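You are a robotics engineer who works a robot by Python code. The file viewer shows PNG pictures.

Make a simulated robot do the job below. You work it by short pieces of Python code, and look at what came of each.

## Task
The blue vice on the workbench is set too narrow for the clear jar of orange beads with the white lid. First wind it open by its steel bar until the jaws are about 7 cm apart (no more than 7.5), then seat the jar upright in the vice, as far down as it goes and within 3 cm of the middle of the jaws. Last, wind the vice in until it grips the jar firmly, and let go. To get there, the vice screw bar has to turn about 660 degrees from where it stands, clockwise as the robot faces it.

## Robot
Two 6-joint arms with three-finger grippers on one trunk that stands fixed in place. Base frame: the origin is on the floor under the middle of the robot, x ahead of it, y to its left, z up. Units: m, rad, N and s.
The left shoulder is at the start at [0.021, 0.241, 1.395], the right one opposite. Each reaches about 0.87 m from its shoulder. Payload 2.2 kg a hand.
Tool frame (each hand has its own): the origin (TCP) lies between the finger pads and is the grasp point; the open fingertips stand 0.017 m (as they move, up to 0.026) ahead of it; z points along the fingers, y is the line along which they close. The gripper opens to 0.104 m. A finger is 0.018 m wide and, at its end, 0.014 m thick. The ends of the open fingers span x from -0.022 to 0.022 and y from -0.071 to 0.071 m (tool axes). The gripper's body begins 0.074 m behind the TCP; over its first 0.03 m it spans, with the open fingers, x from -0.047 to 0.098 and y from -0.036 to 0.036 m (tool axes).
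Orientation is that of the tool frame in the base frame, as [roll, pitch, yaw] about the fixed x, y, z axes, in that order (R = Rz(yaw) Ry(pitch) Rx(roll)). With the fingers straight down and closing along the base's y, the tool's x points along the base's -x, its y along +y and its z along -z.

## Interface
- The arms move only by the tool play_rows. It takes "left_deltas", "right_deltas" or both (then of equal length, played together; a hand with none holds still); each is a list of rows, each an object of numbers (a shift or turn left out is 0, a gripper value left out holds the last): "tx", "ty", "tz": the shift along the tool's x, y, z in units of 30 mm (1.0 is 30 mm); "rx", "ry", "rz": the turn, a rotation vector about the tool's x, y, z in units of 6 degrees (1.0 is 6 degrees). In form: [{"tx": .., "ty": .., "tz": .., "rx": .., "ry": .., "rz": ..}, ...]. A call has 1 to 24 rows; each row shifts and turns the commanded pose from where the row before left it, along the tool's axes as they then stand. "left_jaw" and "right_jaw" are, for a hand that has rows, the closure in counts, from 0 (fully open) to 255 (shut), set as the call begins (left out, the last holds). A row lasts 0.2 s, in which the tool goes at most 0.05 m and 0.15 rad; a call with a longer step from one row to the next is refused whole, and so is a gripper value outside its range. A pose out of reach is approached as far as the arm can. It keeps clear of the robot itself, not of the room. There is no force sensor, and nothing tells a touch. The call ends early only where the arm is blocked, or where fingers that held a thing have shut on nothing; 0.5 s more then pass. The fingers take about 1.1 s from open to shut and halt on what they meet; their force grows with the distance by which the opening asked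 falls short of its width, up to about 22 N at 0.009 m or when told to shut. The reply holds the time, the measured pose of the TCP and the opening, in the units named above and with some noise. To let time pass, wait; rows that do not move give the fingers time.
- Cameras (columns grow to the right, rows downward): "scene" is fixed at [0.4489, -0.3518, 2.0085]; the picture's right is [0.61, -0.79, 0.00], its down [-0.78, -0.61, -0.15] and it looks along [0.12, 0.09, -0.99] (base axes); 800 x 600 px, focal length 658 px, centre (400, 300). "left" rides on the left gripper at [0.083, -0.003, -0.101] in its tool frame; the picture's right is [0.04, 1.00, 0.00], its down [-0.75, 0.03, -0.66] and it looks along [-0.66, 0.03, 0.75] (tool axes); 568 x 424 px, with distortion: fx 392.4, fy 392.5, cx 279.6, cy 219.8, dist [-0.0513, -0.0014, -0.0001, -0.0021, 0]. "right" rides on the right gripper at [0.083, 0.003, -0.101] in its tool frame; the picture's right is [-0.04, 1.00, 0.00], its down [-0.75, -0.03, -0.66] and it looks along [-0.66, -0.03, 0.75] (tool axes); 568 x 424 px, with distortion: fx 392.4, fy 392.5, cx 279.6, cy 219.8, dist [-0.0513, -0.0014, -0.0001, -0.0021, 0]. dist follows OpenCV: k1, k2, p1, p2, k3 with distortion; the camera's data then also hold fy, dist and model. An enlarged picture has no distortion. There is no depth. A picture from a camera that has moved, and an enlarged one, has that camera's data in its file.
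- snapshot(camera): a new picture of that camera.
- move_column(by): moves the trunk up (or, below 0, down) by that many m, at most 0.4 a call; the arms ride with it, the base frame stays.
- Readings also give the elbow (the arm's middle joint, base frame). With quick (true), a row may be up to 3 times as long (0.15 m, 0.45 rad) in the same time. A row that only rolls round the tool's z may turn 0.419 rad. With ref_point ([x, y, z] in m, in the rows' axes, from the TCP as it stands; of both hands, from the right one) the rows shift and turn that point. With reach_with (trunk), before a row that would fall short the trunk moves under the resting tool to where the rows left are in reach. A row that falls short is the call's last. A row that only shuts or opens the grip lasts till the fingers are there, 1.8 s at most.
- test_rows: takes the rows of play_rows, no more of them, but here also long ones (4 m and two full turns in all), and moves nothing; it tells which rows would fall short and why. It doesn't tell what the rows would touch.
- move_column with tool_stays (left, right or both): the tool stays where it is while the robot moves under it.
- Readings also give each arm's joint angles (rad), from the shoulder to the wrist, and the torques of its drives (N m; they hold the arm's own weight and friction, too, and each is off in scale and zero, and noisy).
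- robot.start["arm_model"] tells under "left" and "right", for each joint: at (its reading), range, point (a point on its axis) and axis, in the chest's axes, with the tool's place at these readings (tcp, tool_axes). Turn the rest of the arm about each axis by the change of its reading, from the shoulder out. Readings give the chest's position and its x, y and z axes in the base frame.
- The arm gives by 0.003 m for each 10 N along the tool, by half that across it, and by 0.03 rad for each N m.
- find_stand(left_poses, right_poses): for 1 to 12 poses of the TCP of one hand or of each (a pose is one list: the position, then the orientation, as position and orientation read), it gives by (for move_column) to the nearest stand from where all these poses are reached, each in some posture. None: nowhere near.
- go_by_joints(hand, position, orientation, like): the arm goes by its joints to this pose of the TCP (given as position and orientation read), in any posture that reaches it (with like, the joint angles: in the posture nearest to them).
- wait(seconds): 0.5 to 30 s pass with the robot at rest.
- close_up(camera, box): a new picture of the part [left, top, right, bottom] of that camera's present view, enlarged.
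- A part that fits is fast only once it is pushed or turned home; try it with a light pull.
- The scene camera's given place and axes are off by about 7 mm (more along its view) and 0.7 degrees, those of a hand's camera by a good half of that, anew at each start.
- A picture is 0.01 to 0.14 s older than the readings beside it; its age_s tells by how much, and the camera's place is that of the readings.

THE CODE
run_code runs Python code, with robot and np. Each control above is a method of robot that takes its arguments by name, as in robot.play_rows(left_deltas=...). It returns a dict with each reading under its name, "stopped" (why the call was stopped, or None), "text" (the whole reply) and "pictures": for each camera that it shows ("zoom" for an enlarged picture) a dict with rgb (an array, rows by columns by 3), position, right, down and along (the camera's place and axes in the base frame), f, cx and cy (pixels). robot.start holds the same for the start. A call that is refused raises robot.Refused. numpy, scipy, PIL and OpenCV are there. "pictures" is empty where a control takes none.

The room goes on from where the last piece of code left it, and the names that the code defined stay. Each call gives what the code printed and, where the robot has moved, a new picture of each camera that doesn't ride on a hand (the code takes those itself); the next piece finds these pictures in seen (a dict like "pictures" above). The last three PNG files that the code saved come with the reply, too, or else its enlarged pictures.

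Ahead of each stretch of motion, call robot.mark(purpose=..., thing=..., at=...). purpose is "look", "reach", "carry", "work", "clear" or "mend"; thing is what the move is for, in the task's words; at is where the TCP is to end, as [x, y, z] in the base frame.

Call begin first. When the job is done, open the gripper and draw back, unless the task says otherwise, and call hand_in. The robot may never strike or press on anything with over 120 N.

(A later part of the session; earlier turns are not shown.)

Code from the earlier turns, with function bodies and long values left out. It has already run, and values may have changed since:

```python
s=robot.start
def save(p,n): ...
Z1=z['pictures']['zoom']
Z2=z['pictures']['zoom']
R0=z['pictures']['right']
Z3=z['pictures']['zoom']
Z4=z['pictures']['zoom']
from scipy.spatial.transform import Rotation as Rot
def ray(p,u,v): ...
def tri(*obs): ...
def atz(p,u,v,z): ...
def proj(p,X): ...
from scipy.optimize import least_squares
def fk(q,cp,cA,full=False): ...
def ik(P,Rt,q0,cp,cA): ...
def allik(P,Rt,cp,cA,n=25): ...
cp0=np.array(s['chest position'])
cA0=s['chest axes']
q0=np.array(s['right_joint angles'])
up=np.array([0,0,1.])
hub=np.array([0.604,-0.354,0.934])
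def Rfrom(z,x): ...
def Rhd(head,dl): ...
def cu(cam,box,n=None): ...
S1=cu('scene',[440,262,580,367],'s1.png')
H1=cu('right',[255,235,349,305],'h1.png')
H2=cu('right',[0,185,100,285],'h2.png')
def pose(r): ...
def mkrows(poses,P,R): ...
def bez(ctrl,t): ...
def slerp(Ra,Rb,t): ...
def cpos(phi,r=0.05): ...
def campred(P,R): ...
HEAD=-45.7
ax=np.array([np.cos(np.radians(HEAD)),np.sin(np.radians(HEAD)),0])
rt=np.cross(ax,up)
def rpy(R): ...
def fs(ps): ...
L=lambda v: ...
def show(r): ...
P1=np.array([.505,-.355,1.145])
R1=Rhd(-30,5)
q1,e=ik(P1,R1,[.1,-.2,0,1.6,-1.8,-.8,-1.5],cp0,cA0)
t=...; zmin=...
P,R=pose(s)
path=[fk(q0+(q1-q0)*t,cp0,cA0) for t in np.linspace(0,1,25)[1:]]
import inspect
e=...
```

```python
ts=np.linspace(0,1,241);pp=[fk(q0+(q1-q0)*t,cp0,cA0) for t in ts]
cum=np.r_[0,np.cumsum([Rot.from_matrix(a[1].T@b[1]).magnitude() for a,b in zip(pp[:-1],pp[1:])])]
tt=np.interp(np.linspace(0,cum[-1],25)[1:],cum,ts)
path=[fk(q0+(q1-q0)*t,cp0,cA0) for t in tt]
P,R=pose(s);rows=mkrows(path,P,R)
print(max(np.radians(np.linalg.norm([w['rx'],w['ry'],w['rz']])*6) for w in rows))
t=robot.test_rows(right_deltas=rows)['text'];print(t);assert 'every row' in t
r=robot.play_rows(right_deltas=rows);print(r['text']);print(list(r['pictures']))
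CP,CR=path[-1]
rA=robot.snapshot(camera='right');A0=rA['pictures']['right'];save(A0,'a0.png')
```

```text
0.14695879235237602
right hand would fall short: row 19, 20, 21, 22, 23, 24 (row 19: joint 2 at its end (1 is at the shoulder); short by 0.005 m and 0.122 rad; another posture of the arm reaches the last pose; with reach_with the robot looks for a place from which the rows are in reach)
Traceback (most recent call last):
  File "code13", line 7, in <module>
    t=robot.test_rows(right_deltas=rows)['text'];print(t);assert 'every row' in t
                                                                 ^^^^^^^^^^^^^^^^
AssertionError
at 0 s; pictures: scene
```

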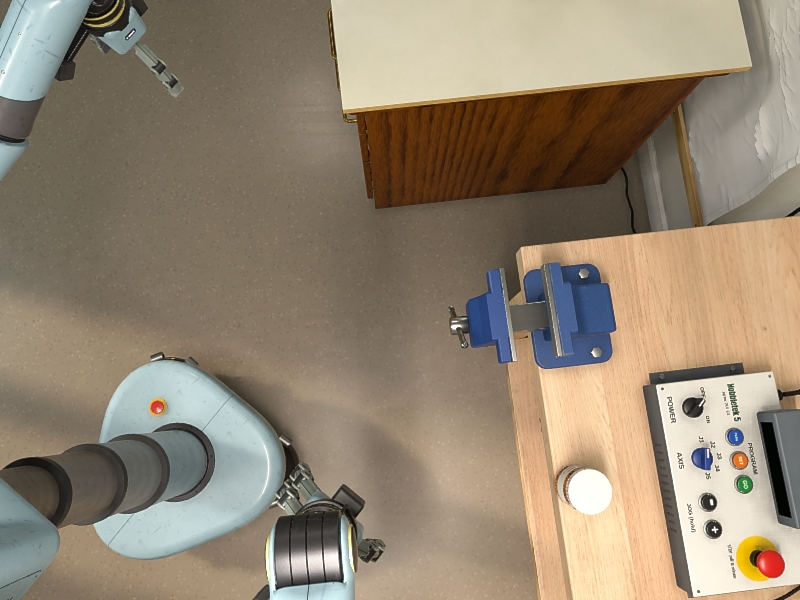

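```python
for tg in(0.9,0.8,0.7,0.6,0.5,0.4):
    qm=q0+(q1-q0)*tg;Pm,Rm=fk(qm,cp0,cA0)
    try:
        r=robot.go_by_joints(hand='right',position=L(Pm),orientation=rpy(Rm),like=L(qm));print(tg,qm);print(r['text']);CP,CR=Pm,Rm
        rA=robot.snapshot(camera='right');A0=rA['pictures']['right'];save(A0,'a0.png')
        break
    except robot.Refused as e: print(tg,e)
```

```text
0.9 it found no way there; nothing moved
0.8 it found no way there; nothing moved
0.7 [-0.1287  0.6299  0.      2.1759 -0.0498 -0.8585 -1.4492]
time_s: 2.9
left_position: [0.6138, 0.2398, 1.1008]
left_orientation: [3.141, -0.001, -3.14]
left_width: 0.104
left_joint angles: [0.923, 0.0, 0.0, 1.079, 0.0, -1.997, 0.0]
left_joint torques: [22.66, -1.24, 1.16, 7.09, 0.04, 0.03, 0.26]
left_elbow: [0.314, 0.2405, 1.2088]
right_position: [0.5059, -0.3904, 1.1377]
right_orientation: [-1.942, -0.561, -1.556]
right_width: 0.1039
right_joint angles: [-0.127, 0.625, 0.0, 2.173, -0.052, -0.857, -1.456]
right_joint torques: [10.56, 12.37, 0.15, 7.26, -0.65, 1.55, -0.24]
right_elbow: [0.0163, -0.4427, 1.1151]
trunk travel left (down, up): [-0.586, 0.155]
chest position: [0.002, 0.0002, 1.3948]
chest axes: [[1.0, 0.0, -0.006], [0.0, 1.0, -0.0001], [0.006, 0.0001, 1.0]]
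at 3 s; pictures: scene, a0.png
```

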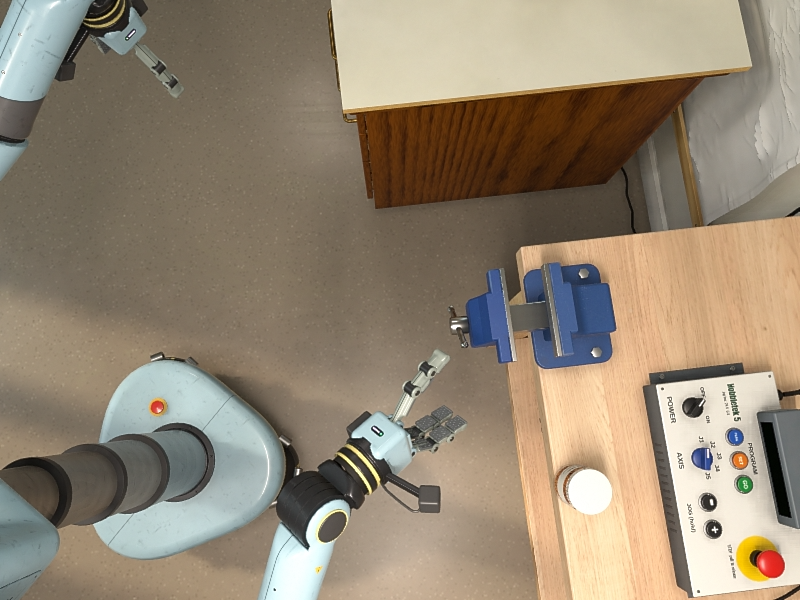

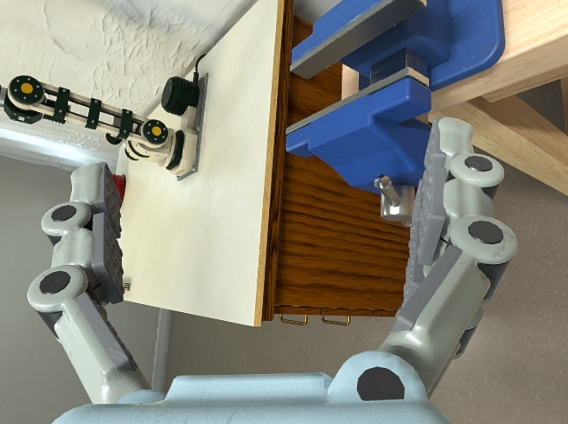

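```python
A1=cu('right',[275,0,475,150],'a1.png')
A2=cu('right',[335,140,455,230],'a2.png')
SA=cu('scene',[360,330,520,450],'sa.png');rSA=rA
```

```text
at 3 s; pictures: a1.png, a2.png, sa.png
```

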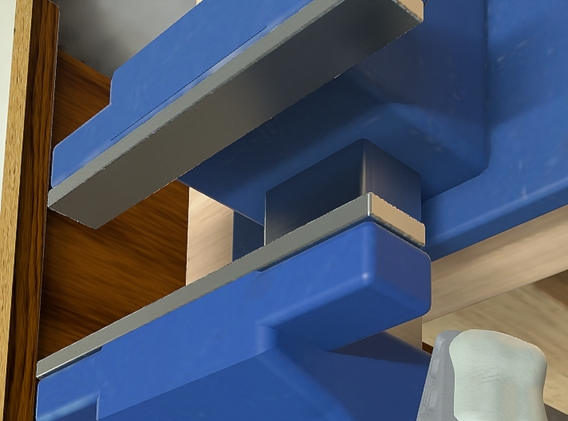

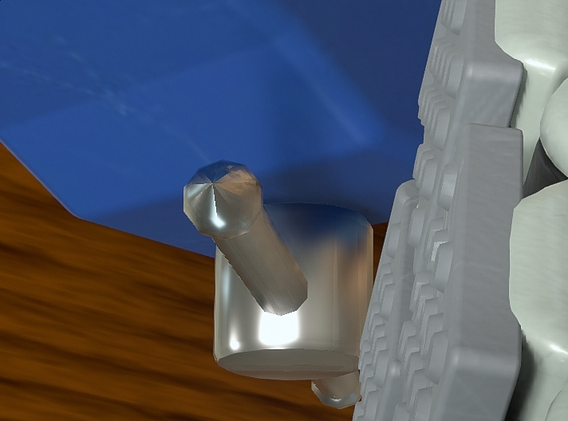

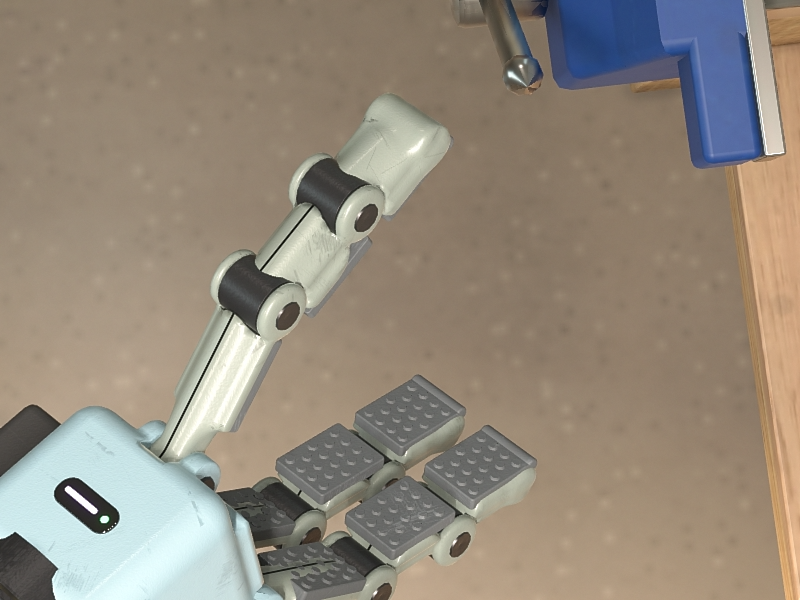

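```python
print('U',*tri((H1,170,362),(A2,223,199)),*tri((S1,139,473),(A2,223,199)))
print('L',*tri((H1,382,73),(A2,337,383)),*tri((S1,63,268),(A2,337,383)))
print('hubface',*tri((H1,323,177),(A2,288,364)))
print('mjin',*tri((Z3,204,252),(A1,370,194)),*tri((S1,440,564),(A1,370,194)))
P,R=pose(rA);print(R)
for c in [(x,y,.02) for x in(-.022,.022) for y in(-.071,.071)]+[(.11,0,-.1),(-.05,0,-.08)]: print(c,P+R@c-[0,0,.1])
```

```text
U [ 0.6006 -0.3798  0.987 ] [0.0069, 0.0069] [ 0.5765 -0.3809  1.0203] [0.0044, 0.0044]
L [ 0.6583 -0.3262  0.8519] [0.0072, 0.0072] [ 0.6286 -0.3308  0.8982] [0.0065, 0.0065]
hubface [ 0.6204 -0.3456  0.9215] [0.0071, 0.0071]
mjin [ 0.6338 -0.4557  0.9969] [0.0072, 0.0072] [ 0.6016 -0.4509  1.034 ] [0.0012, 0.0012]
Traceback (most recent call last):
  File "code16", line 5, in <module>
    P,R=pose(rA);print(R)
        ~~~~^^^^
  File "code6", line 2, in pose
    def pose(r): return np.array(r['right_position']),Rot.from_euler('xyz',r['right_orientation']).as_matrix()
                                 ~^^^^^^^^^^^^^^^^^^
KeyError: 'right_position'
at 3 s; pictures: none, as the robot has not moved
```

```python
rA=r
P,R=pose(rA);print(R)
for c in [(x,y,.02) for x in(-.022,.022) for y in(-.071,.071)]+[(.11,0,-.1),(-.05,0,-.08)]: print(c,P+R@c-[0,0,.1])
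for p in(A0,A1,A2): print(R.T@(p['position']-P),R.T@p['right'],R.T@p['down'],R.T@p['along'],p['f'],p['cx'],p['cy'])
P_,R_=pose(s)
for p in(R0,Z3,H1): print(R_.T@(p['position']-P_),R_.T@p['right'],R_.T@p['down'],R_.T@p['along'],p['f'],p['cx'],p['cy'])
A3=cu('right',[360,105,520,225],'a3.png')
A4=cu('right',[10,150,170,270],'a4.png')
A5=cu('right',[300,180,530,352],'a5.png')
```

```text
[[ 0.0125 -0.3554  0.9346]
 [-0.8466 -0.5011 -0.1792]
 [ 0.532  -0.7891 -0.3071]]
(-0.022, -0.071, 0.02) [ 0.5495 -0.3398  1.0759]
(-0.022, 0.071, 0.02) [ 0.4991 -0.4109  0.9638]
(0.022, -0.071, 0.02) [ 0.5501 -0.377   1.0993]
(0.022, 0.071, 0.02) [ 0.4996 -0.4482  0.9872]
(0.11, 0, -0.1) [ 0.4138 -0.4656  1.1269]
(-0.05, 0, -0.08) [ 0.4305 -0.3337  1.0357]
[ 0.0816  0.0042 -0.1005] [-0.0425  0.9991 -0.0015] [-0.7538 -0.033  -0.6562] [-0.6556 -0.0268  0.7545] 392.4 279.6 219.8
[ 0.0816  0.0042 -0.1005] [-0.0425  0.9991 -0.0015] [-0.7538 -0.033  -0.6562] [-0.6556 -0.0268  0.7545] 1049.8 19.0 608.1
[ 0.0816  0.0042 -0.1005] [-0.0425  0.9991 -0.0015] [-0.7538 -0.033  -0.6562] [-0.6556 -0.0268  0.7545] 1811.2 -255.5 373.5
[ 0.0825  0.0027 -0.1008] [-0.0407  0.9992  0.0003] [-0.7534 -0.0306 -0.6569] [-0.6564 -0.0269  0.754 ] 392.4 279.6 219.8
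[ 0.0825  0.0027 -0.1008] [-0.0407  0.9992  0.0003] [-0.7534 -0.0306 -0.6569] [-0.6564 -0.0269  0.754 ] 1086.9 366.6 -28.4
[ 0.0825  0.0027 -0.1008] [-0.0407  0.9992  0.0003] [-0.7534 -0.0306 -0.6569] [-0.6564 -0.0269  0.754 ] 2346.8 148.8 -90.9
at 3 s; pictures: a3.png, a4.png, a5.png
```

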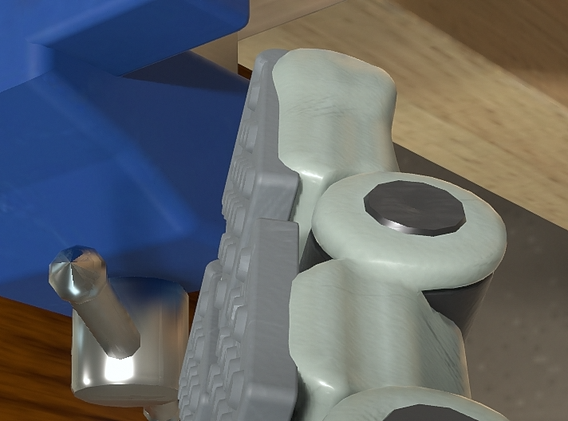

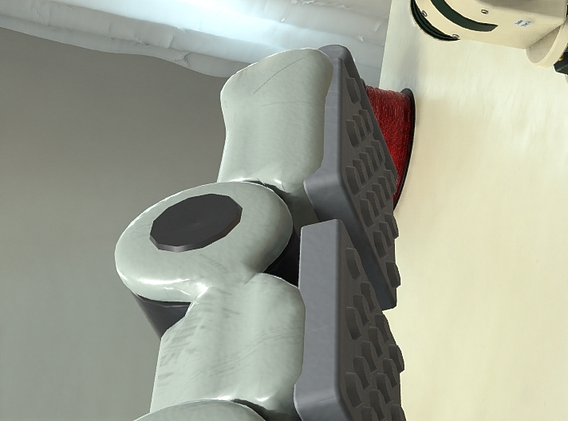

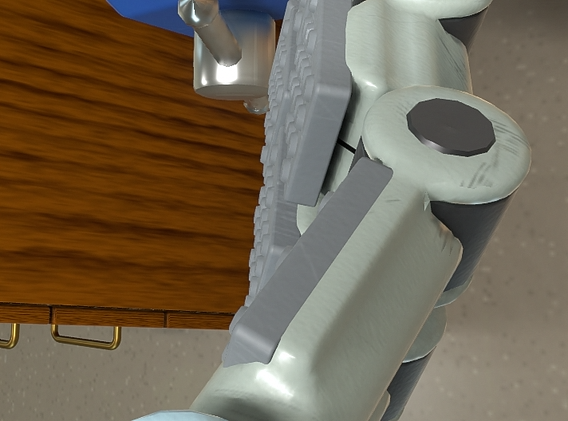

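```python
r=robot.move_column(by=-0.1);print(r['text']);rB=r
CP=CP-[0,0,.1]
B0=robot.snapshot(camera='right')['pictures']['right'];save(B0,'b0.png')
```

```text
time_s: 4.7
left_position: [0.6146, 0.2405, 1.0012]
left_orientation: [3.141, -0.001, -3.14]
left_width: 0.104
left_joint angles: [0.93, 0.0, 0.0, 1.105, 0.0, -2.011, 0.0]
left_joint torques: [21.9, -0.97, 1.11, 6.78, 0.03, 0.1, 0.27]
left_elbow: [0.3155, 0.2395, 1.107]
right_position: [0.506, -0.3898, 1.0379]
right_orientation: [-1.939, -0.554, -1.559]
right_width: 0.1039
right_joint angles: [-0.124, 0.641, 0.0, 2.187, -0.059, -0.86, -1.429]
right_joint torques: [10.3, 12.09, 0.17, 7.19, -0.71, 1.54, -0.28]
right_elbow: [0.0164, -0.4459, 1.0161]
trunk travel left (down, up): [-0.486, 0.255]
chest position: [0.0067, 0.0009, 1.2937]
chest axes: [[0.9997, 0.0, -0.0233], [0.0, 1.0, -0.0001], [0.0233, 0.0001, 0.9997]]
at 5 s; pictures: scene, b0.png
```

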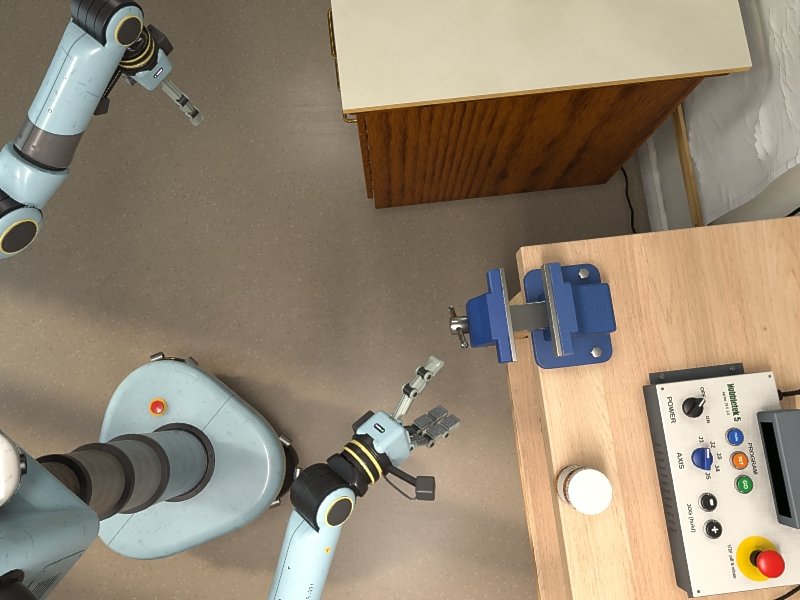

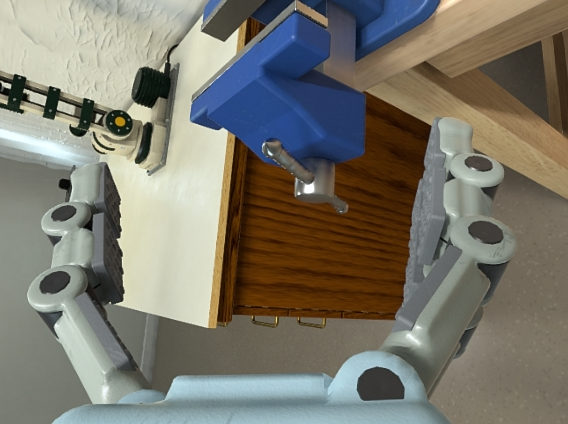

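```python
B1=cu('right',[250,125,375,219],'b1.png')
B2=cu('right',[180,0,380,150],'b2.png')
SB=cu('scene',[350,345,490,450],'sb.png')
```

```text
at 5 s; pictures: b1.png, b2.png, sb.png
```

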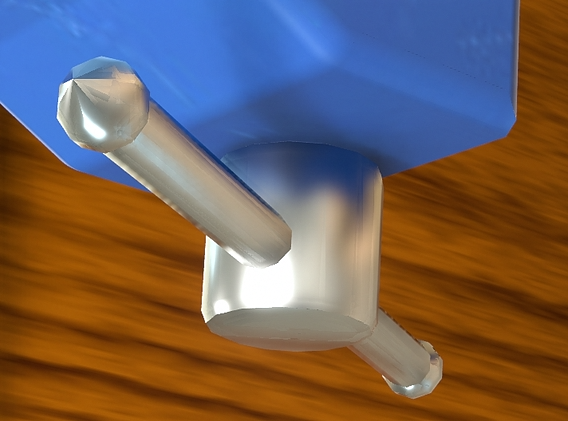

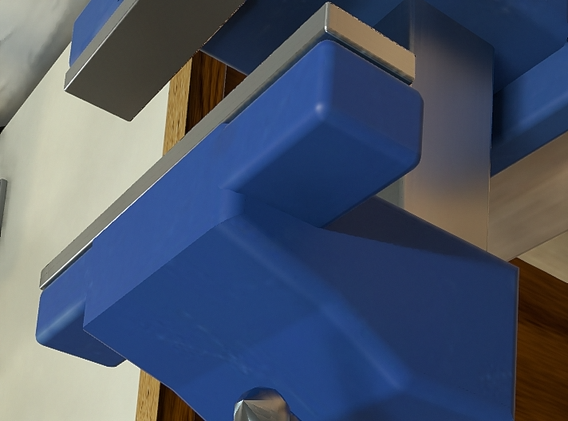

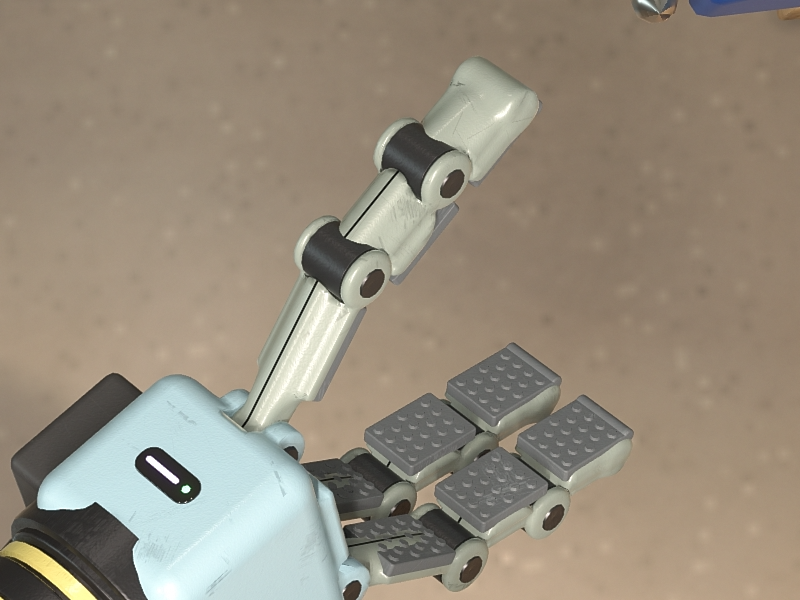

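```python
def corr(p,e):
    M=np.c_[p['right'],p['down'],p['along']];u,_,vt=np.linalg.svd(M);M=u@vt
    M2=M@Rot.from_rotvec(e[3:6]).as_matrix();q={k:v for k,v in p.items()}
    q.update(position=p['position']+M@e[:3],right=M2[:,0],down=M2[:,1],along=M2[:,2]);return q
def isscene(p): return p['position'][2]>1.9
V0=dict(hx=.604,hy=-.354,hz=.94,head=np.radians(-45.7),phi=np.radians(30),hl=.075,hf=.011,dm=.07,gap=.063,w=.072,zt=.075,zb=.05,pa=.066,pz=-.008,pb=.066,pzb=-.033,px=.01)
def vpt(v,d,r,z):
    a=np.array([np.cos(v['head']),np.sin(v['head']),0]);return np.array([v['hx'],v['hy'],v['hz']])+d*a+r*np.cross(a,up)+z*up
def pts(v):
    sn,cs=np.sin(v['phi'])*v['hl'],np.cos(v['phi'])*v['hl'];df=v['dm']+v['gap']
    return dict(U=vpt(v,0,sn,cs),L=vpt(v,0,-sn,-cs),hf=vpt(v,-v['hf'],0,0),mR=vpt(v,v['dm'],v['w'],v['zt']),mL=vpt(v,v['dm'],-v['w'],v['zt']),fL=vpt(v,df,-v['w'],v['zt']),fR=vpt(v,df,v['w'],v['zt']),fLb=vpt(v,df,-v['w'],v['zb']),fRb=vpt(v,df,v['w'],v['zb']))
def tpts(v): return dict(td=[v['px'],-v['pa'],v['pz']],tm=[v['px'],-v['pb'],v['pzb']],fd=[v['px']+.013,v['pa'],v['pz']],fm=[v['px']+.013,v['pb'],v['pzb']],c1=[.004,.052,.0165],c2=[.022,.052,.0165],c3=[-.022,.052,.0165],c4=[-.004,.052,.0165])
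OBS=[('U',S1,139,473),('U',H1,170,362),('U',A2,223,199),('U',B1,103,104),('L',S1,63,268),('L',H1,382,73),('L',A2,337,383),('L',B1,413,369),('hf',H1,323,177),('hf',A2,288,364),('hf',B1,290,329),
('mR',S1,440,564),('mR',Z3,204,252),('mR',A1,370,194),('mR',B2,328,3),('mL',S1,366,36),('mL',Z3,436,367),('mL',A1,37,362),('mL',B2,40,271),('fL',S1,595,9),('fL',A1,48,207),('fL',B2,65,91),('fLb',S1,574,28),('fLb',A1,96,229),('fLb',B2,130,121),('fR',S1,675,536),('fR',Z3,124,312),('fRb',S1,655,544),('fRb',Z3,131,269),('fRb',A1,423,21)]
pA,pB=pose(rA),pose(rB)
TOBS=[('td',SA,366,217,pA),('td',SB,452,184,pB),('tm',SA,287,316,pA),('tm',SB,372,283,pB),('fd',SA,459,544,pA),('fd',SB,553,517,pB),('fm',SB,471,569,pB),('c1',SB,582,395,pB),('c2',SB,632,432,pB),('c3',SB,512,343,pB),('c4',SB,560,378,pB),('c1',SA,488,426,pA),('c2',SA,537,462,pA),('c3',SA,418,375,pA),('c4',SA,465,411,pA),('td',A4,196,222,pA),('tm',A0,55,282,pA),('fd',A3,414,205,pA),('fm',A5,450,125,pA)]
def solve(verbose=True):
    keys=list(V0)
    def res(x,ret=False):
        v=dict(zip(keys,x[12:]));eh,es=x[:6],x[6:12];W=pts(v);T=tpts(v);out=[];lab=[]
        for o in OBS+TOBS:
            p=corr(o[1],es if isscene(o[1]) else eh)
            X=W[o[0]] if len(o)==4 else o[4][0]+o[4][1]@np.array(T[o[0]])
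            d=(proj(p,X)-o[2:4])/p['f']*((X-p['position'])@p['along'])
            out+=list(d/0.0006);lab.append((o[0],'S' if isscene(o[1]) else 'H',(d*1000).round(1)))
        if ret: return lab
        return np.r_[out,eh[:3]/.004,eh[3:]/.007,es[:3]/[.007,.007,.015],es[3:]/.012]
    x0=np.r_[np.zeros(12),[V0[k] for k in keys]]
    r=least_squares(res,x0,x_scale=.001,loss='soft_l1');sd=np.sqrt(np.diag(np.linalg.pinv(r.jac.T@r.jac)))
    if verbose:
        print([(a,b,list(c)) for a,b,c in res(r.x,True) if np.abs(c).max()>0.7])
    print('cost',r.cost,'eh',r.x[:6],'es',r.x[6:12]);print({k:(round(float(a),4),round(float(b),4)) for k,a,b in zip(keys,r.x[12:],sd[12:])})
    return r.x[:6],r.x[6:12],dict(zip(keys,r.x[12:]))
EH,ES,V=solve();print(np.degrees(V['head']),np.degrees(V['phi']))
```

```text
[('U', 'S', [np.float64(0.5), np.float64(0.8)]), ('U', 'H', [np.float64(1.0), np.float64(0.3)]), ('U', 'H', [np.float64(-0.3), np.float64(0.8)]), ('L', 'H', [np.float64(-1.0), np.float64(0.9)]), ('L', 'H', [np.float64(0.0), np.float64(-1.4)]), ('hf', 'H', [np.float64(0.2), np.float64(-1.5)]), ('mR', 'H', [np.float64(0.9), np.float64(0.7)]), ('mL', 'H', [np.float64(0.7), np.float64(-1.1)]), ('fL', 'H', [np.float64(-0.4), np.float64(-1.2)]), ('fLb', 'H', [np.float64(-0.2), np.float64(0.8)]), ('fLb', 'H', [np.float64(-0.3), np.float64(-0.9)]), ('fRb', 'H', [np.float64(0.2), np.float64(1.9)]), ('fd', 'S', [np.float64(1.9), np.float64(0.1)]), ('c1', 'S', [np.float64(-1.1), np.float64(-0.2)]), ('c2', 'S', [np.float64(-0.9), np.float64(-0.3)]), ('c3', 'S', [np.float64(-1.5), np.float64(-0.1)]), ('c4', 'S', [np.float64(-1.2), np.float64(0.0)])]
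cost 35.48494494058211 eh [ 0.0032  0.0025 -0.0036  0.0002  0.0089  0.0113] es [ 0.0066 -0.0057  0.0207  0.0098  0.0057 -0.0008]
{'hx': (0.626, 0.0008), 'hy': (-0.3496, 0.0005), 'hz': (0.9196, 0.0009), 'head': (-0.7952, 0.0034), 'phi': (0.5237, 0.0041), 'hl': (0.0765, 0.0008), 'hf': (0.0105, 0.0007), 'dm': (0.0743, 0.0006), 'gap': (0.0623, 0.0005), 'w': (0.0715, 0.0004), 'zt': (0.0793, 0.0007), 'zb': (0.0559, 0.0008), 'pa': (0.0635, 0.0006), 'pz': (-0.01, 0.0005), 'pb': (0.0541, 0.0006), 'pzb': (-0.0385, 0.0005), 'px': (0.0055, 0.0005)}
-45.559120811858094 30.00671175984309
at 5 s; pictures: none, as the robot has not moved
```

```python
def setV():
    global hub,ax,rt,HEAD
    hub=vpt(V,0,0,0);HEAD=np.degrees(V['head']);ax=np.array([np.cos(V['head']),np.sin(V['head']),0]);rt=np.cross(ax,up)
setV()
P,R=pose(rB);cp=np.array(rB['chest position']);cA=rB['chest axes'];qn=np.array(rB['right_joint angles'])
print(CP,P,Rot.from_matrix(CR.T@R).as_rotvec())
for h in(HEAD,-41,-37,-33):
    Rk=Rhd(h,0)
    ps=[(hub-0.085*ax+cpos(-15)+.025*up,Rk)]+[(hub-0.03*ax+cpos(ph),Rk) for ph in range(-25,360,30)]
    print(h,robot.test_rows(right_deltas=mkrows(ps,P,R))['text'])
    for k in(0,7,11): 
        q,e=ik(*ps[k],[.1,-.1,0,1.4,-1.6,-.8,-1.5],cp,cA);print('  ',ps[k][0],q,fk(q,cp,cA,True)[2][3])
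```

```text
[ 0.5054 -0.3898  1.0368] [ 0.506  -0.3898  1.0379] [0.0012 0.0015 0.0023]
-45.559120811858094 right hand would fall short: row 1, 2, 3, 12, 13, 14 (row 1: the arm would meet the robot's body; short by 0.052 m and 0.419 rad; the last pose is in reach with the trunk moved by 0.05 m; with reach_with the robot looks for a place from which the rows are in reach)
   [ 0.5757 -0.2799  0.9929] [ 0.1863 -0.2993  0.      1.5549 -1.7269 -0.8106 -1.7759] [ 0.1095 -0.1389  0.9749]
   [ 0.5899 -0.343   0.8743] [ 0.266  -0.0955  0.      1.1181 -1.849  -0.857  -1.2945] [ 0.1379 -0.2073  0.9693]
   [ 0.6406 -0.2933  0.924 ] [ 0.4155 -0.1868  0.      1.0439 -1.8463 -0.8959 -1.4088] [ 0.1833 -0.1763  0.9936]
-41 right hand would fall short: row 1, 2, 12, 13, 14 (row 1: the arm would meet the robot's body; short by 0.045 m and 0.349 rad; the last pose is in reach with the trunk moved by 0.05 m; with reach_with the robot looks for a place from which the rows are in reach)
   [ 0.5757 -0.2799  0.9929] [ 0.1499 -0.2785  0.      1.6092 -1.6614 -0.7206 -1.8206] [ 0.0981 -0.1457  0.9701]
   [ 0.5899 -0.343   0.8743] [ 0.2249 -0.0737  0.      1.1765 -1.8477 -0.764  -1.2923] [ 0.1246 -0.2148  0.9643]
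   [ 0.6406 -0.2933  0.924 ] [ 0.3685 -0.1697  0.      1.1192 -1.8299 -0.7947 -1.4301] [ 0.1693 -0.1821  0.9856]
-37 right hand would fall short: row 1, 2, 13 (row 1: the arm would meet the robot's body; short by 0.038 m and 0.297 rad; another posture of the arm reaches the last pose; with reach_with the robot looks for a place from which the rows are in reach)
   [ 0.5757 -0.2799  0.9929] [ 0.1214 -0.2554  0.      1.6521 -1.5896 -0.6464 -1.8675] [ 0.0891 -0.1534  0.9661]
   [ 0.5899 -0.343   0.8743] [ 0.1932 -0.0516  0.      1.2202 -1.8473 -0.6841 -1.2836] [ 0.1142 -0.2224  0.9609]
   [ 0.6406 -0.2933  0.924 ] [ 0.3325 -0.1515  0.      1.176  -1.8105 -0.7079 -1.4458] [ 0.1585 -0.1883  0.9797]
-33 right hand would fall short: row 1, 2 (row 1: the arm would meet the robot's body; short by 0.029 m and 0.209 rad; another posture of the arm reaches the last pose; with reach_with the robot looks for a place from which the rows are in reach)
   [ 0.5757 -0.2799  0.9929] [ 0.0961 -0.2276  0.      1.6904 -1.5029 -0.5773 -1.9232] [ 0.0809 -0.1626  0.9623]
   [ 0.5899 -0.343   0.8743] [ 0.1652 -0.0269  0.      1.2573 -1.8498 -0.6061 -1.2671] [ 0.1049 -0.2309  0.9583]
   [ 0.6406 -0.2933  0.924 ] [ 0.301  -0.1304  0.      1.225  -1.787  -0.6231 -1.4592] [ 0.1488 -0.1955  0.9747]
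at 5 s; pictures: scene
```

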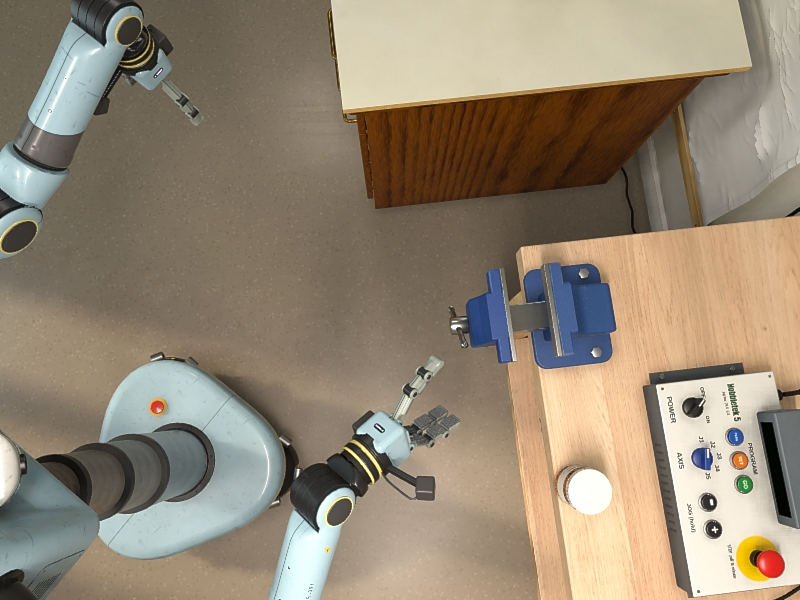

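```python
def C(p): return corr(p,ES if isscene(p) else EH)
def ctri(*obs): return tri(*[(C(p),u,v) for p,u,v in obs])
def loc(X): d=X-hub;return np.array([d@ax,d@rt,d[2]])
def onplane(p,u,v,X0,n):
    o,d=ray(C(p),u,v);return o+d*((X0-o)@n)/(d@n)
for n,o in [('bodyRL',[(B1,513,133),(H1,110,124)]),('bodyLL',[(B1,72,167),(H1,331,256),(A2,78,217)]),('slideR top at fixed',[(A1,364,138),(S1,618,377)])]:
    X,e=ctri(*o);print(n,loc(X),e)
for z in(.02,.025,.03):
    print(z,[loc(onplane(S1,*uv,hub+z*up,up)) for uv in[(500,236),(520,388)]],[loc(onplane(A1,*uv,hub+z*up,up)) for uv in[(364,138),(265,192)]])
print([loc(onplane(S1,*uv,hub,up)) for uv in[(152,308),(167,406),(55,318),(68,416)]])
print([loc(onplane(S1,*uv,hub+.02*up,up)) for uv in[(146,245),(178,487)]])
print('lid',ctri((Z2,423,311),(H2,210,322)))
print('bolt',ctri((Z1,667,448),(Z3,67,214)))
```

```text
bodyRL [ 0.0148  0.0419 -0.0076] [0.0006, 0.0006]
bodyLL [ 0.012  -0.023   0.0226] [0.009, 0.0202, 0.0113]
slideR top at fixed [0.1439 0.023  0.0176] [0.0013, 0.0013]
0.02 [array([ 0.1153, -0.0212,  0.02  ]), array([0.1145, 0.0222, 0.02  ])] [array([0.143 , 0.0255, 0.02  ]), array([ 0.1433, -0.0176,  0.02  ])]
0.025 [array([ 0.1142, -0.0206,  0.025 ]), array([0.1134, 0.0227, 0.025 ])] [array([0.1387, 0.0292, 0.025 ]), array([ 0.139 , -0.0131,  0.025 ])]
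0.03 [array([ 0.1131, -0.0199,  0.03  ]), array([0.1123, 0.0232, 0.03  ])] [array([0.1344, 0.0329, 0.03  ]), array([ 0.1348, -0.0086,  0.03  ])]
[array([ 0.0172, -0.0147,  0.    ]), array([0.0177, 0.0138, 0.    ]), array([-0.0109, -0.015 ,  0.    ]), array([-0.0109,  0.0134,  0.    ])]
[array([ 0.0154, -0.0302,  0.02  ]), array([0.0152, 0.0388, 0.02  ])]
lid (array([ 0.5393, -0.6584,  0.973 ]), [0.0013, 0.0013])
bolt (array([ 0.7385, -0.5599,  0.8911]), [0.0003, 0.0003])
at 5 s; pictures: none, as the robot has not moved
```

```python
F=hub+0.017*ax
print([loc(onplane(B1,*uv,F,ax)) for uv in[(513,133),(330,62),(72,167)]],[loc(onplane(H1,*uv,F,ax)) for uv in[(116,124),(331,256),(106,262),(342,385)]])
TIP=0.022
def crank(phi,d0=0.0,r=0.053,eng=0.011,head=None):
    h=(-38-5*np.sin(np.radians(phi-20))) if head is None else head
    R=Rhd(h,0);X=hub+d0*ax+cpos(phi,r)   # finger axis crosses bar plane here
    return X+R[:,2]*(eng-TIP),R
ps=[crank(120,eng=-.04)]+[crank(ph,-.008) for ph in range(150,511,20)]
print(robot.test_rows(right_deltas=mkrows(ps,P,R))['text'])
for h in(-35,-33,-31):
    ps=[crank(120,eng=-.04,head=h)]+[crank(ph,-.008,head=h) for ph in range(150,511,20)]
    print(h,robot.test_rows(right_deltas=mkrows(ps,P,R))['text'])
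```

```text
[array([ 0.017 ,  0.0378, -0.0128]), array([0.017 , 0.0386, 0.0274]), array([ 0.017 , -0.0293,  0.0282])] [array([ 0.017 ,  0.038 , -0.0108]), array([ 0.017 , -0.0318, -0.0122]), array([0.017 , 0.0411, 0.0312]), array([ 0.017 , -0.0314,  0.0261])]
every row is in reach
-35 every row is in reach
-33 every row is in reach
-31 every row is in reach
at 5 s; pictures: scene
```

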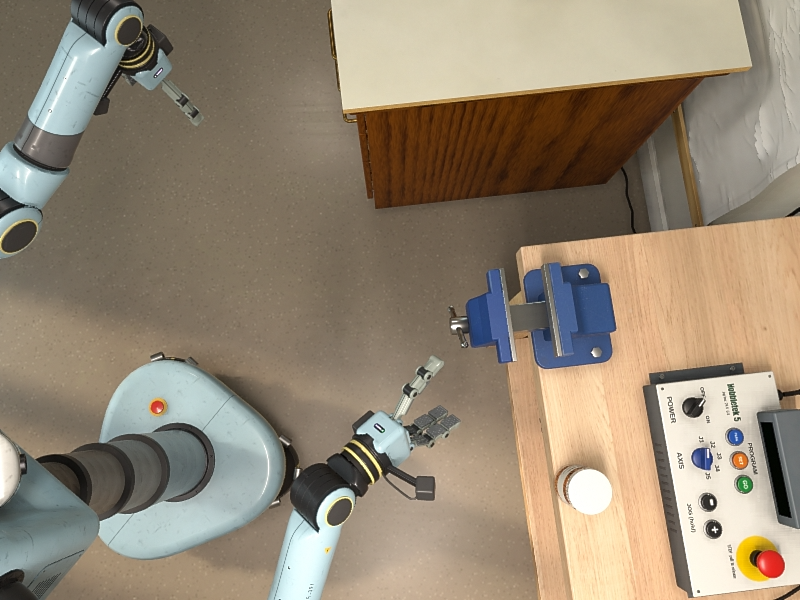

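```python
LOG=[]
def play(ps,jaw=None,test=True):
    global CP,CR,r
    rows=mkrows(ps,CP,CR)
    if test:
        t=robot.test_rows(right_deltas=rows)['text']
        if 'every row' not in t: raise Exception(t)
    kw={} if jaw is None else dict(right_jaw=jaw)
    r=robot.play_rows(right_deltas=rows,**kw);CP,CR=ps[-1];show(r)
    P,R=pose(r);print('  err mm (ax,rt,up)',(np.array([(P-CP)@ax,(P-CP)@rt,(P-CP)[2]])*1000).round(1),'rot mrad',(Rot.from_matrix(CR.T@R).as_rotvec()*1000).round(1))
    LOG.append((CP,CR,r));return r
def ease(n):
    t=np.arange(1,n+1)/n;return 0.5*t+0.5*t*t*(3-2*t)
def seg(Pe,Re,n,via=()):
    return [(bez([CP,*via,Pe],t),slerp(CR,Re,t)) for t in ease(n)]
CP,CR=pose(rB)
Pe,Re=crank(105,eng=-.03,head=-37)
robot.mark(purpose='reach',thing="the vice's steel bar",at=L(crank(175)[0]))
rC=play(seg(Pe,Re,12),jaw=255)
C0=robot.snapshot(camera='right')['pictures']['right'];save(C0,'c0.png')
SC=cu('scene',[380,285,520,390],'sc.png')
```

```text
None 7.5 [0.5461, -0.3534, 0.906] [1.983, -1.57, 0.51] 0.0 [0.04, -0.04, 0.0, 1.503, -1.677, -0.651, -1.489] [14.8, 0.58, 0.22, 8.8, -0.78, -0.08, -0.23] [0.007, 0.0008, 1.2936]
  err mm (ax,rt,up) [-1.8  0.7  0.1] rot mrad [-2.8 -0.3 -0.7]
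at 7 s; pictures: scene, c0.png, sc.png
```

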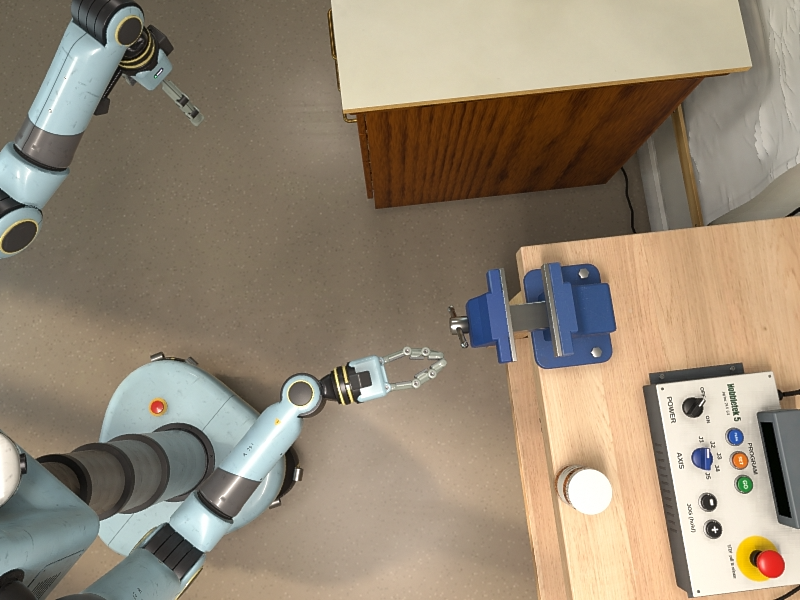

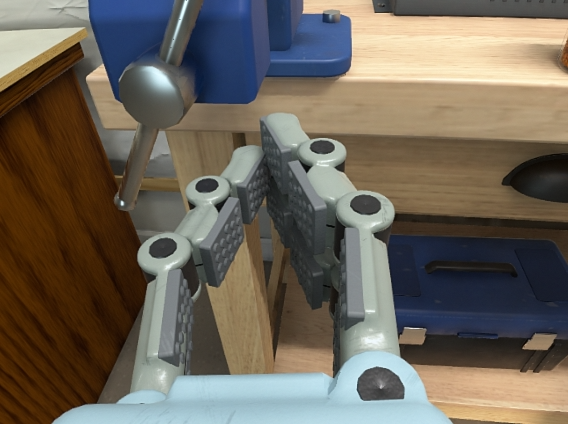

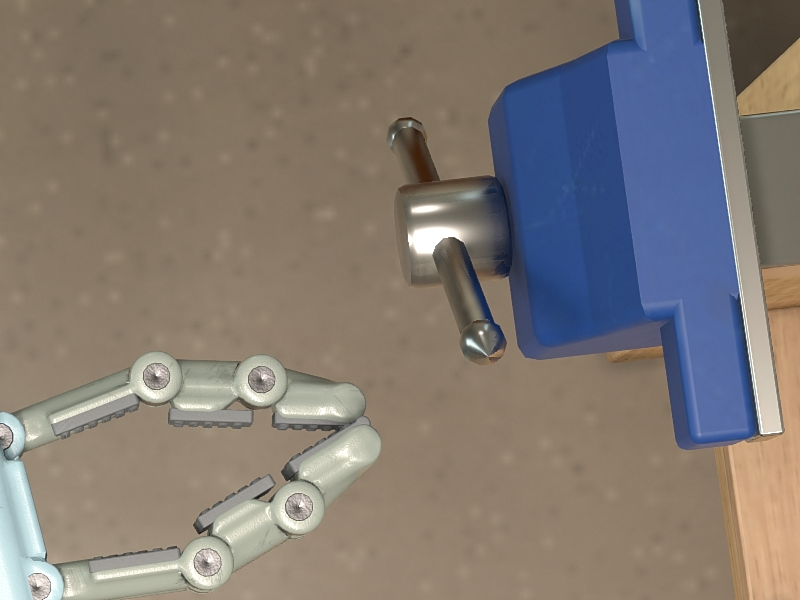

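```python
C1=cu('right',[80,10,360,219],'c1.png')
P,R=pose(rC)
for uv,dz in[((381,441),.02),((366,402),.008),((261,379),.006),((299,506),.019),((261,354),.006),((313,528),.019),((350,383),.006),((372,465),.019)]:
    X=onplane(SC,*uv,P+dz*up,up);print(uv,loc(X),R.T@(X-P))
W=pts(V)
for k in('hf','L'): print(k,proj(C(C0),W[k]),proj(C(C1),W[k]))
```

```text
(381, 441) [-0.0256  0.0571  0.0064] [0.02   0.0015 0.0278]
(366, 402) [-0.0274  0.0448 -0.0056] [ 0.008  -0.0109  0.0277]
(261, 379) [-0.0563  0.0347 -0.0076] [ 0.006  -0.0252  0.0006]
(299, 506) [-0.0508  0.0725  0.0054] [0.019  0.0131 0.0006]
(261, 354) [-0.0555  0.0276 -0.0076] [ 0.006  -0.0321  0.0025]
(313, 528) [-0.0476  0.0791  0.0054] [0.019  0.02   0.0027]
(350, 383) [-0.0311  0.0388 -0.0076] [ 0.006  -0.0174  0.025 ]
(372, 465) [-0.0289  0.0635  0.0054] [0.019  0.0073 0.0236]
hf [140.7217 105.2694] [129.5404 196.0864]
L [116.24   206.8396] [ 81.7357 397.1237]
at 7 s; pictures: c1.png
```

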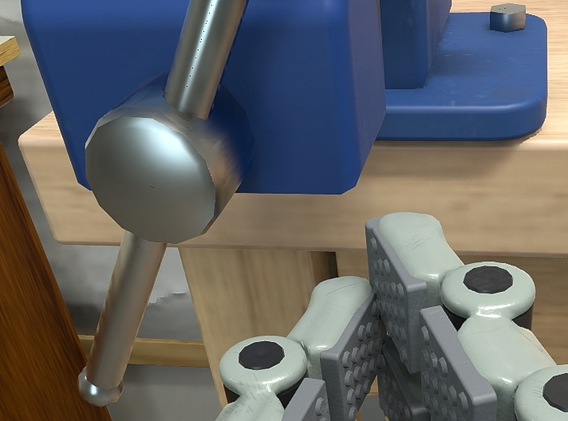

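```python
pC=pose(rC)
V0.update(k1y=-.02,k1z=0,k2y=.02,k2z=0,k3y=-.027,k3z=-.03,k4y=.027,k4z=-.03,bx=.7385,by=-.56,bz=.891)
_t=tpts;_p=pts
def tpts(v):
    d=_t(v);d.update(k1=[v['px'],v['k1y'],v['k1z']],k2=[v['px']+.013,v['k2y'],v['k2z']],k3=[v['px'],v['k3y'],v['k3z']],k4=[v['px']+.013,v['k4y'],v['k4z']])
    for k in('c1','c2','c3','c4'): d[k][2]=v['tipz']
    return d
V0['tipz']=.0165
def pts(v):
    d=_p(v);d['bolt']=np.array([v['bx'],v['by'],v['bz']]);return d
OBS+=[('hf',C1,151,179),('L',C1,101,385),('bolt',C1,508,7),('bolt',Z1,667,448),('bolt',Z3,67,214)]
TOBS+=[('k1',SC,261,379,pC),('k2',SC,299,506,pC),('k3',SC,156,376,pC),('k4',SC,206,562,pC),('k1',C1,261,355,pC),('k2',C1,488,279,pC),('k3',C0,163,247,pC),('k4',C0,365,205,pC)]
EH,ES,V=solve()
P,R=pC
for p in(C0,C1): print(R.T@(p['position']-P),R.T@p['right'],R.T@p['down'],R.T@p['along'],p['f'],p['cx'],p['cy'])
for rr in(s,rA,rB,rC):
    P,R=pose(rr);p2,r2=fk(rr['right_joint angles'],np.array(rr['chest position']),rr['chest axes']);print(p2-P,Rot.from_matrix(R.T@r2).as_rotvec())
```

```text
[('U', 'H', [np.float64(1.1), np.float64(-0.2)]), ('U', 'H', [np.float64(-0.1), np.float64(0.9)]), ('U', 'H', [np.float64(-0.1), np.float64(-0.8)]), ('L', 'H', [np.float64(-0.1), np.float64(1.2)]), ('L', 'H', [np.float64(0.2), np.float64(-1.5)]), ('hf', 'H', [np.float64(-0.0), np.float64(-1.8)]), ('mR', 'H', [np.float64(1.2), np.float64(0.3)]), ('mR', 'H', [np.float64(0.2), np.float64(1.1)]), ('mL', 'H', [np.float64(0.1), np.float64(-1.5)]), ('fL', 'H', [np.float64(-0.8), np.float64(-1.6)]), ('fLb', 'H', [np.float64(0.1), np.float64(1.0)]), ('fLb', 'H', [np.float64(-1.0), np.float64(-1.4)]), ('fRb', 'H', [np.float64(0.2), np.float64(2.2)]), ('bolt', 'H', [np.float64(-0.8), np.float64(3.0)]), ('fd', 'S', [np.float64(2.4), np.float64(0.7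)]), ('c1', 'S', [np.float64(-1.9), np.float64(-0.9)]), ('c2', 'S', [np.float64(-1.5), np.float64(-0.9)]), ('c3', 'S', [np.float64(-2.4), np.float64(-0.8)]), ('c4', 'S', [np.float64(-2.0), np.float64(-0.6)]), ('td', 'H', [np.float64(0.8), np.float64(0.6)]), ('k4', 'S', [np.float64(0.2), np.float64(0.8)]), ('k2', 'H', [np.float64(-0.9), np.float64(0.5)]), ('k4', 'H', [np.float64(-0.9), np.float64(0.2)])]
cost 62.302968874209604 eh [ 0.0026  0.0044 -0.0076  0.0031  0.0073  0.0091] es [ 0.0022 -0.0064  0.0277  0.0052  0.0094  0.0016]
{'hx': (0.6212, 0.0008), 'hy': (-0.3512, 0.0004), 'hz': (0.9246, 0.0006), 'head': (-0.7972, 0.004), 'phi': (0.5195, 0.0037), 'hl': (0.0757, 0.0007), 'hf': (0.0104, 0.0007), 'dm': (0.0731, 0.0006), 'gap': (0.0617, 0.0005), 'w': (0.0708, 0.0003), 'zt': (0.0795, 0.0006), 'zb': (0.0567, 0.0008), 'pa': (0.0637, 0.0006), 'pz': (-0.0134, 0.001), 'pb': (0.0544, 0.0006), 'pzb': (-0.0419, 0.001), 'px': (0.0064, 0.0005), 'k1y': (-0.0213, 0.0007), 'k1z': (-0.0012, 0.0009), 'k2y': (0.017, 0.0009), 'k2z': (-0.0014, 0.001), 'k3y': (-0.03, 0.0007), 'k3z': (-0.0299, 0.0009), 'k4y': (0.0252, 0.001), 'k4z': (-0.0309, 0.001), 'bx': (0.7296, 0.0014), 'by': (-0.5585, 0.001), 'bz': (0.9031, 0.001), 'tipz': (0.0128, 0.001)}
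[ 0.0819  0.0032 -0.1007] [-0.0404  0.9993  0.0001] [-0.7539 -0.0304 -0.6562] [-0.6556 -0.0266  0.7546] 392.4 279.6 219.8
[ 0.0819  0.0032 -0.1007] [-0.0404  0.9993  0.0001] [-0.7539 -0.0304 -0.6562] [-0.6556 -0.0266  0.7546] 769.1 404.0 422.7
[ 0.0004 -0.0007 -0.0002] [ 0.0014 -0.0001 -0.0004]
[-0.0003  0.0012 -0.0004] [ 0.0002 -0.0003  0.0017]
[ 0.0001  0.0011 -0.0007] [-0.0007  0.001  -0.0007]
[ 0.0008  0.0012 -0.0016] [ 0.002  -0.0003 -0.001 ]
at 7 s; pictures: none, as the robot has not moved
```

```python
VIEW={}   # id(picture)->reading key
READ={'0':s,'A':rA,'B':rB,'C':rC}
for k,ps_ in dict({'0':[R0,Z3,Z4,H1,H2]},A=[A0,A1,A2,A3,A4,A5,SA],B=[B0,B1,B2,SB],C=[C0,C1,SC]).items():
    for p in ps_: VIEW[id(p)]=k
def dpose(rr,dq,dv):
    q=np.array(rr['right_joint angles']);cp=np.array(rr['chest position']);cA=rr['chest axes']
    if '_J' not in rr:
        p0,r0=fk(q,cp,cA);J=np.zeros((6,7))
        for i in range(7):
            qq=q.copy();qq[i]+=1e-5;p1,r1=fk(qq,cp,cA);M=r1@np.linalg.inv(r0);J[:,i]=np.r_[p1-p0,M[2,1],M[0,2],M[1,0]]/1e-5
        rr['_J']=J;rr['_P']=pose(rr)
    d=rr['_J']@dq+dv
    return rr['_P'][0],d[:3],Rot.from_rotvec(d[3:]).as_matrix()
def camfix(p,cal,D=None):
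    sc=isscene(p);q=corr(p,cal['es'] if sc else cal['eh']);q['f']=p['f']*(1+cal['fs'][0 if sc else 1])
    if not sc and D is not None:
        P,t,M=D;q['position']=P+t+M@(q['position']-P)
        for k in('right','down','along'): q[k]=M@q[k]
    return q
def solve2(sq=.004,sf=.01,sv=(.0007,.0015),verbose=True):
    keys=list(V0);rk=list(READ);n=21+6*len(rk)
    def unpack(x):
        return dict(eh=x[:6],es=x[6:12],dq=x[12:19],fs=x[19:21],dv={k:x[21+6*i:27+6*i] for i,k in enumerate(rk)}),dict(zip(keys,x[n:]))
    def res(x,ret=False):
        cal,v=unpack(x);W=pts(v);T=tpts(v);out=[];lab=[];D={k:dpose(READ[k],cal['dq'],cal['dv'][k]) for k in rk};cache={}
        for o in OBS+TOBS:
            i=id(o[1]);d_=D.get(VIEW.get(i))
            if i not in cache: cache[i]=camfix(o[1],cal,d_)
            p=cache[i]
            X=W[o[0]] if len(o)==4 else d_[0]+d_[1]+d_[2]@o[4][1]@np.array(T[o[0]])
            d=(proj(p,X)-o[2:4])/p['f']*((X-p['position'])@p['along'])
            out+=list(d/0.0005);lab.append((o[0],'S' if isscene(o[1]) else 'H',VIEW.get(i),L((d*1000).round(1))))
        if ret: return lab
        return np.r_[out,x[:3]/.004,x[3:6]/.007,x[6:9]/[.007,.007,.015],x[9:12]/.012,x[12:19]/sq,x[19:21]/sf,x[21:n]/np.tile(np.repeat(sv,3),len(rk))]
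    r=least_squares(res,np.r_[np.zeros(n),[V.get(k,V0[k]) for k in keys]],x_scale=.001,max_nfev=15);sd=np.sqrt(np.diag(np.linalg.pinv(r.jac.T@r.jac)))
    cal,v=unpack(r.x)
    print('cost',round(r.cost,1),{k:cal[k] for k in('eh','es','dq','fs')})
    if verbose:
        print([l for l in res(r.x,True) if np.abs(l[3]).max()>0.7]);print(cal['dv'])
        print({k:(round(float(a),4),round(float(b),4)) for k,a,b in zip(keys,r.x[n:],sd[n:])})
    P,t,M=dpose(READ[rk[-1]],cal['dq'],cal['dv'][rk[-1]]);print('  hub in reported frame of last view',P+M.T@(vpt(v,0,0,0)-P-t),'t',t,'gap',round(v['gap'],4))
    return cal,v
_=solve2(1e-5,.02,verbose=False);_=solve2(.006,1e-5,verbose=False);CAL,V=solve2(.005,.015)
```

```text
cost 35.7 {'eh': array([ 0.0035,  0.0028, -0.0024, -0.0026,  0.0042,  0.001 ]), 'es': array([ 0.0015, -0.0079,  0.0119,  0.0036,  0.0109, -0.0098]), 'dq': array([-0., -0., -0., -0., -0., -0., -0.]), 'fs': array([ 0.0214, -0.0026])}
  hub in reported frame of last view [ 0.6221 -0.3527  0.9226] t [0.0009 0.0018 0.0007] gap 0.0618
cost 30.1 {'eh': array([ 0.0041,  0.0018, -0.0018, -0.0036,  0.0006,  0.0005]), 'es': array([ 0.0057, -0.0055,  0.0319,  0.0078,  0.006 , -0.0091]), 'dq': array([ 0.0007, -0.0114,  0.    , -0.001 , -0.0036, -0.0039, -0.0064]), 'fs': array([ 0., -0.])}
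  hub in reported frame of last view [ 0.6235 -0.3537  0.922 ] t [ 0.0006  0.0048 -0.0007] gap 0.0618
cost 29.2 {'eh': array([ 0.004 ,  0.0022, -0.0016, -0.0038,  0.0009,  0.0007]), 'es': array([ 0.0035, -0.007 ,  0.0161,  0.0055,  0.0078, -0.0088]), 'dq': array([-0.0004, -0.0097,  0.    ,  0.    , -0.0038, -0.0035, -0.0054]), 'fs': array([ 0.0168, -0.0033])}
[]
{'0': array([-0.0001,  0.0006, -0.0003, -0.0001,  0.0005,  0.0005]), 'A': array([-0.0007, -0.0003, -0.0006,  0.0009,  0.0013,  0.    ]), 'B': array([-0.0001, -0.0013,  0.0006, -0.0018, -0.0011, -0.0002]), 'C': array([0.0008, 0.0009, 0.0002, 0.0011, 0.    , 0.0001])}
{'hx': (0.6232, 0.0022), 'hy': (-0.3493, 0.0015), 'hz': (0.9214, 0.0022), 'head': (-0.7868, 0.0035), 'phi': (0.5208, 0.0035), 'hl': (0.0752, 0.0006), 'hf': (0.0108, 0.0004), 'dm': (0.0729, 0.0005), 'gap': (0.0619, 0.0004), 'w': (0.0706, 0.0003), 'zt': (0.0791, 0.0007), 'zb': (0.0563, 0.0007), 'pa': (0.0628, 0.0005), 'pz': (-0.01, 0.0017), 'pb': (0.0534, 0.0005), 'pzb': (-0.0383, 0.0016), 'px': (0.0052, 0.0004), 'k1y': (-0.0201, 0.0005), 'k1z': (0.0018, 0.0018), 'k2y': (0.0178, 0.0004), 'k2z': (0.0021, 0.0017), 'k3y': (-0.0283, 0.0005), 'k3z': (-0.0268, 0.0018), 'k4y': (0.0262, 0.0005), 'k4z': (-0.0269, 0.0017), 'bx': (0.7342, 0.0025), 'by': (-0.5557, 0.0018), 'bz': (0.8976, 0.0028), 'tipz': (0.0173, 0.0017)}
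  hub in reported frame of last view [ 0.6229 -0.3532  0.9221] t [ 0.0002  0.0042 -0.0005] gap 0.0619
at 7 s; pictures: none, as the robot has not moved
```

```python
setV();hubT=hub.copy()
hubR=np.array([0.6229,-0.3532,0.9221])
def C(p):
    k=VIEW.get(id(p));D=None
    if k is not None: D=dpose(READ[k],CAL['dq'],CAL['dv'].get(k,np.zeros(6)))
    return camfix(p,CAL,D)
def reg(k,rr,*ps):
    READ[k]=rr
    for p in ps: VIEW[id(p)]=k;KEEP.append(p)
KEEP=[]
TIP=0.027
def crank(phi,d0=0.0,r=0.053,eng=0.0125,head=None):
    h=(-38-4*np.sin(np.radians(phi-20))) if head is None else head
    R=Rhd(h,0);X=hubR+d0*ax+cpos(phi,r)
    return X+R[:,2]*(eng-TIP),R
PITCH=0.0044
dof=lambda ph:-PITCH*max(0,ph-184)/360
ps=[crank(115,eng=-.015,head=-38),crank(128,eng=-.003,head=-39),crank(143,eng=.007,head=-40),crank(158,eng=.0125,head=-40)]+[crank(ph,dof(ph)) for ph in(172,186,200,215,230,245,260,272)]
robot.mark(purpose='work',thing="wind the vice open by its steel bar",at=L(crank(850,dof(850))[0]))
rD=play(ps)
D0=robot.snapshot(camera='right')['pictures']['right'];save(D0,'d0.png')
SD=cu('scene',[420,255,580,375],'sd.png');reg('D',rD,D0,SD)
```

```text
None 10.9 [0.6467, -0.3087, 0.9236] [2.479, -1.568, 0.065] 0.0 [0.326, -0.106, 0.0, 1.189, -1.773, -0.641, -1.447] [21.07, 0.4, 0.22, 9.47, -0.83, -0.35, -0.2] [0.0073, -0.0006, 1.2938]
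  err mm (ax,rt,up) [ 0.6  2.  -0.3] rot mrad [-0.8 -2.2 -1.7]
at 11 s; pictures: scene, d0.png, sd.png
```

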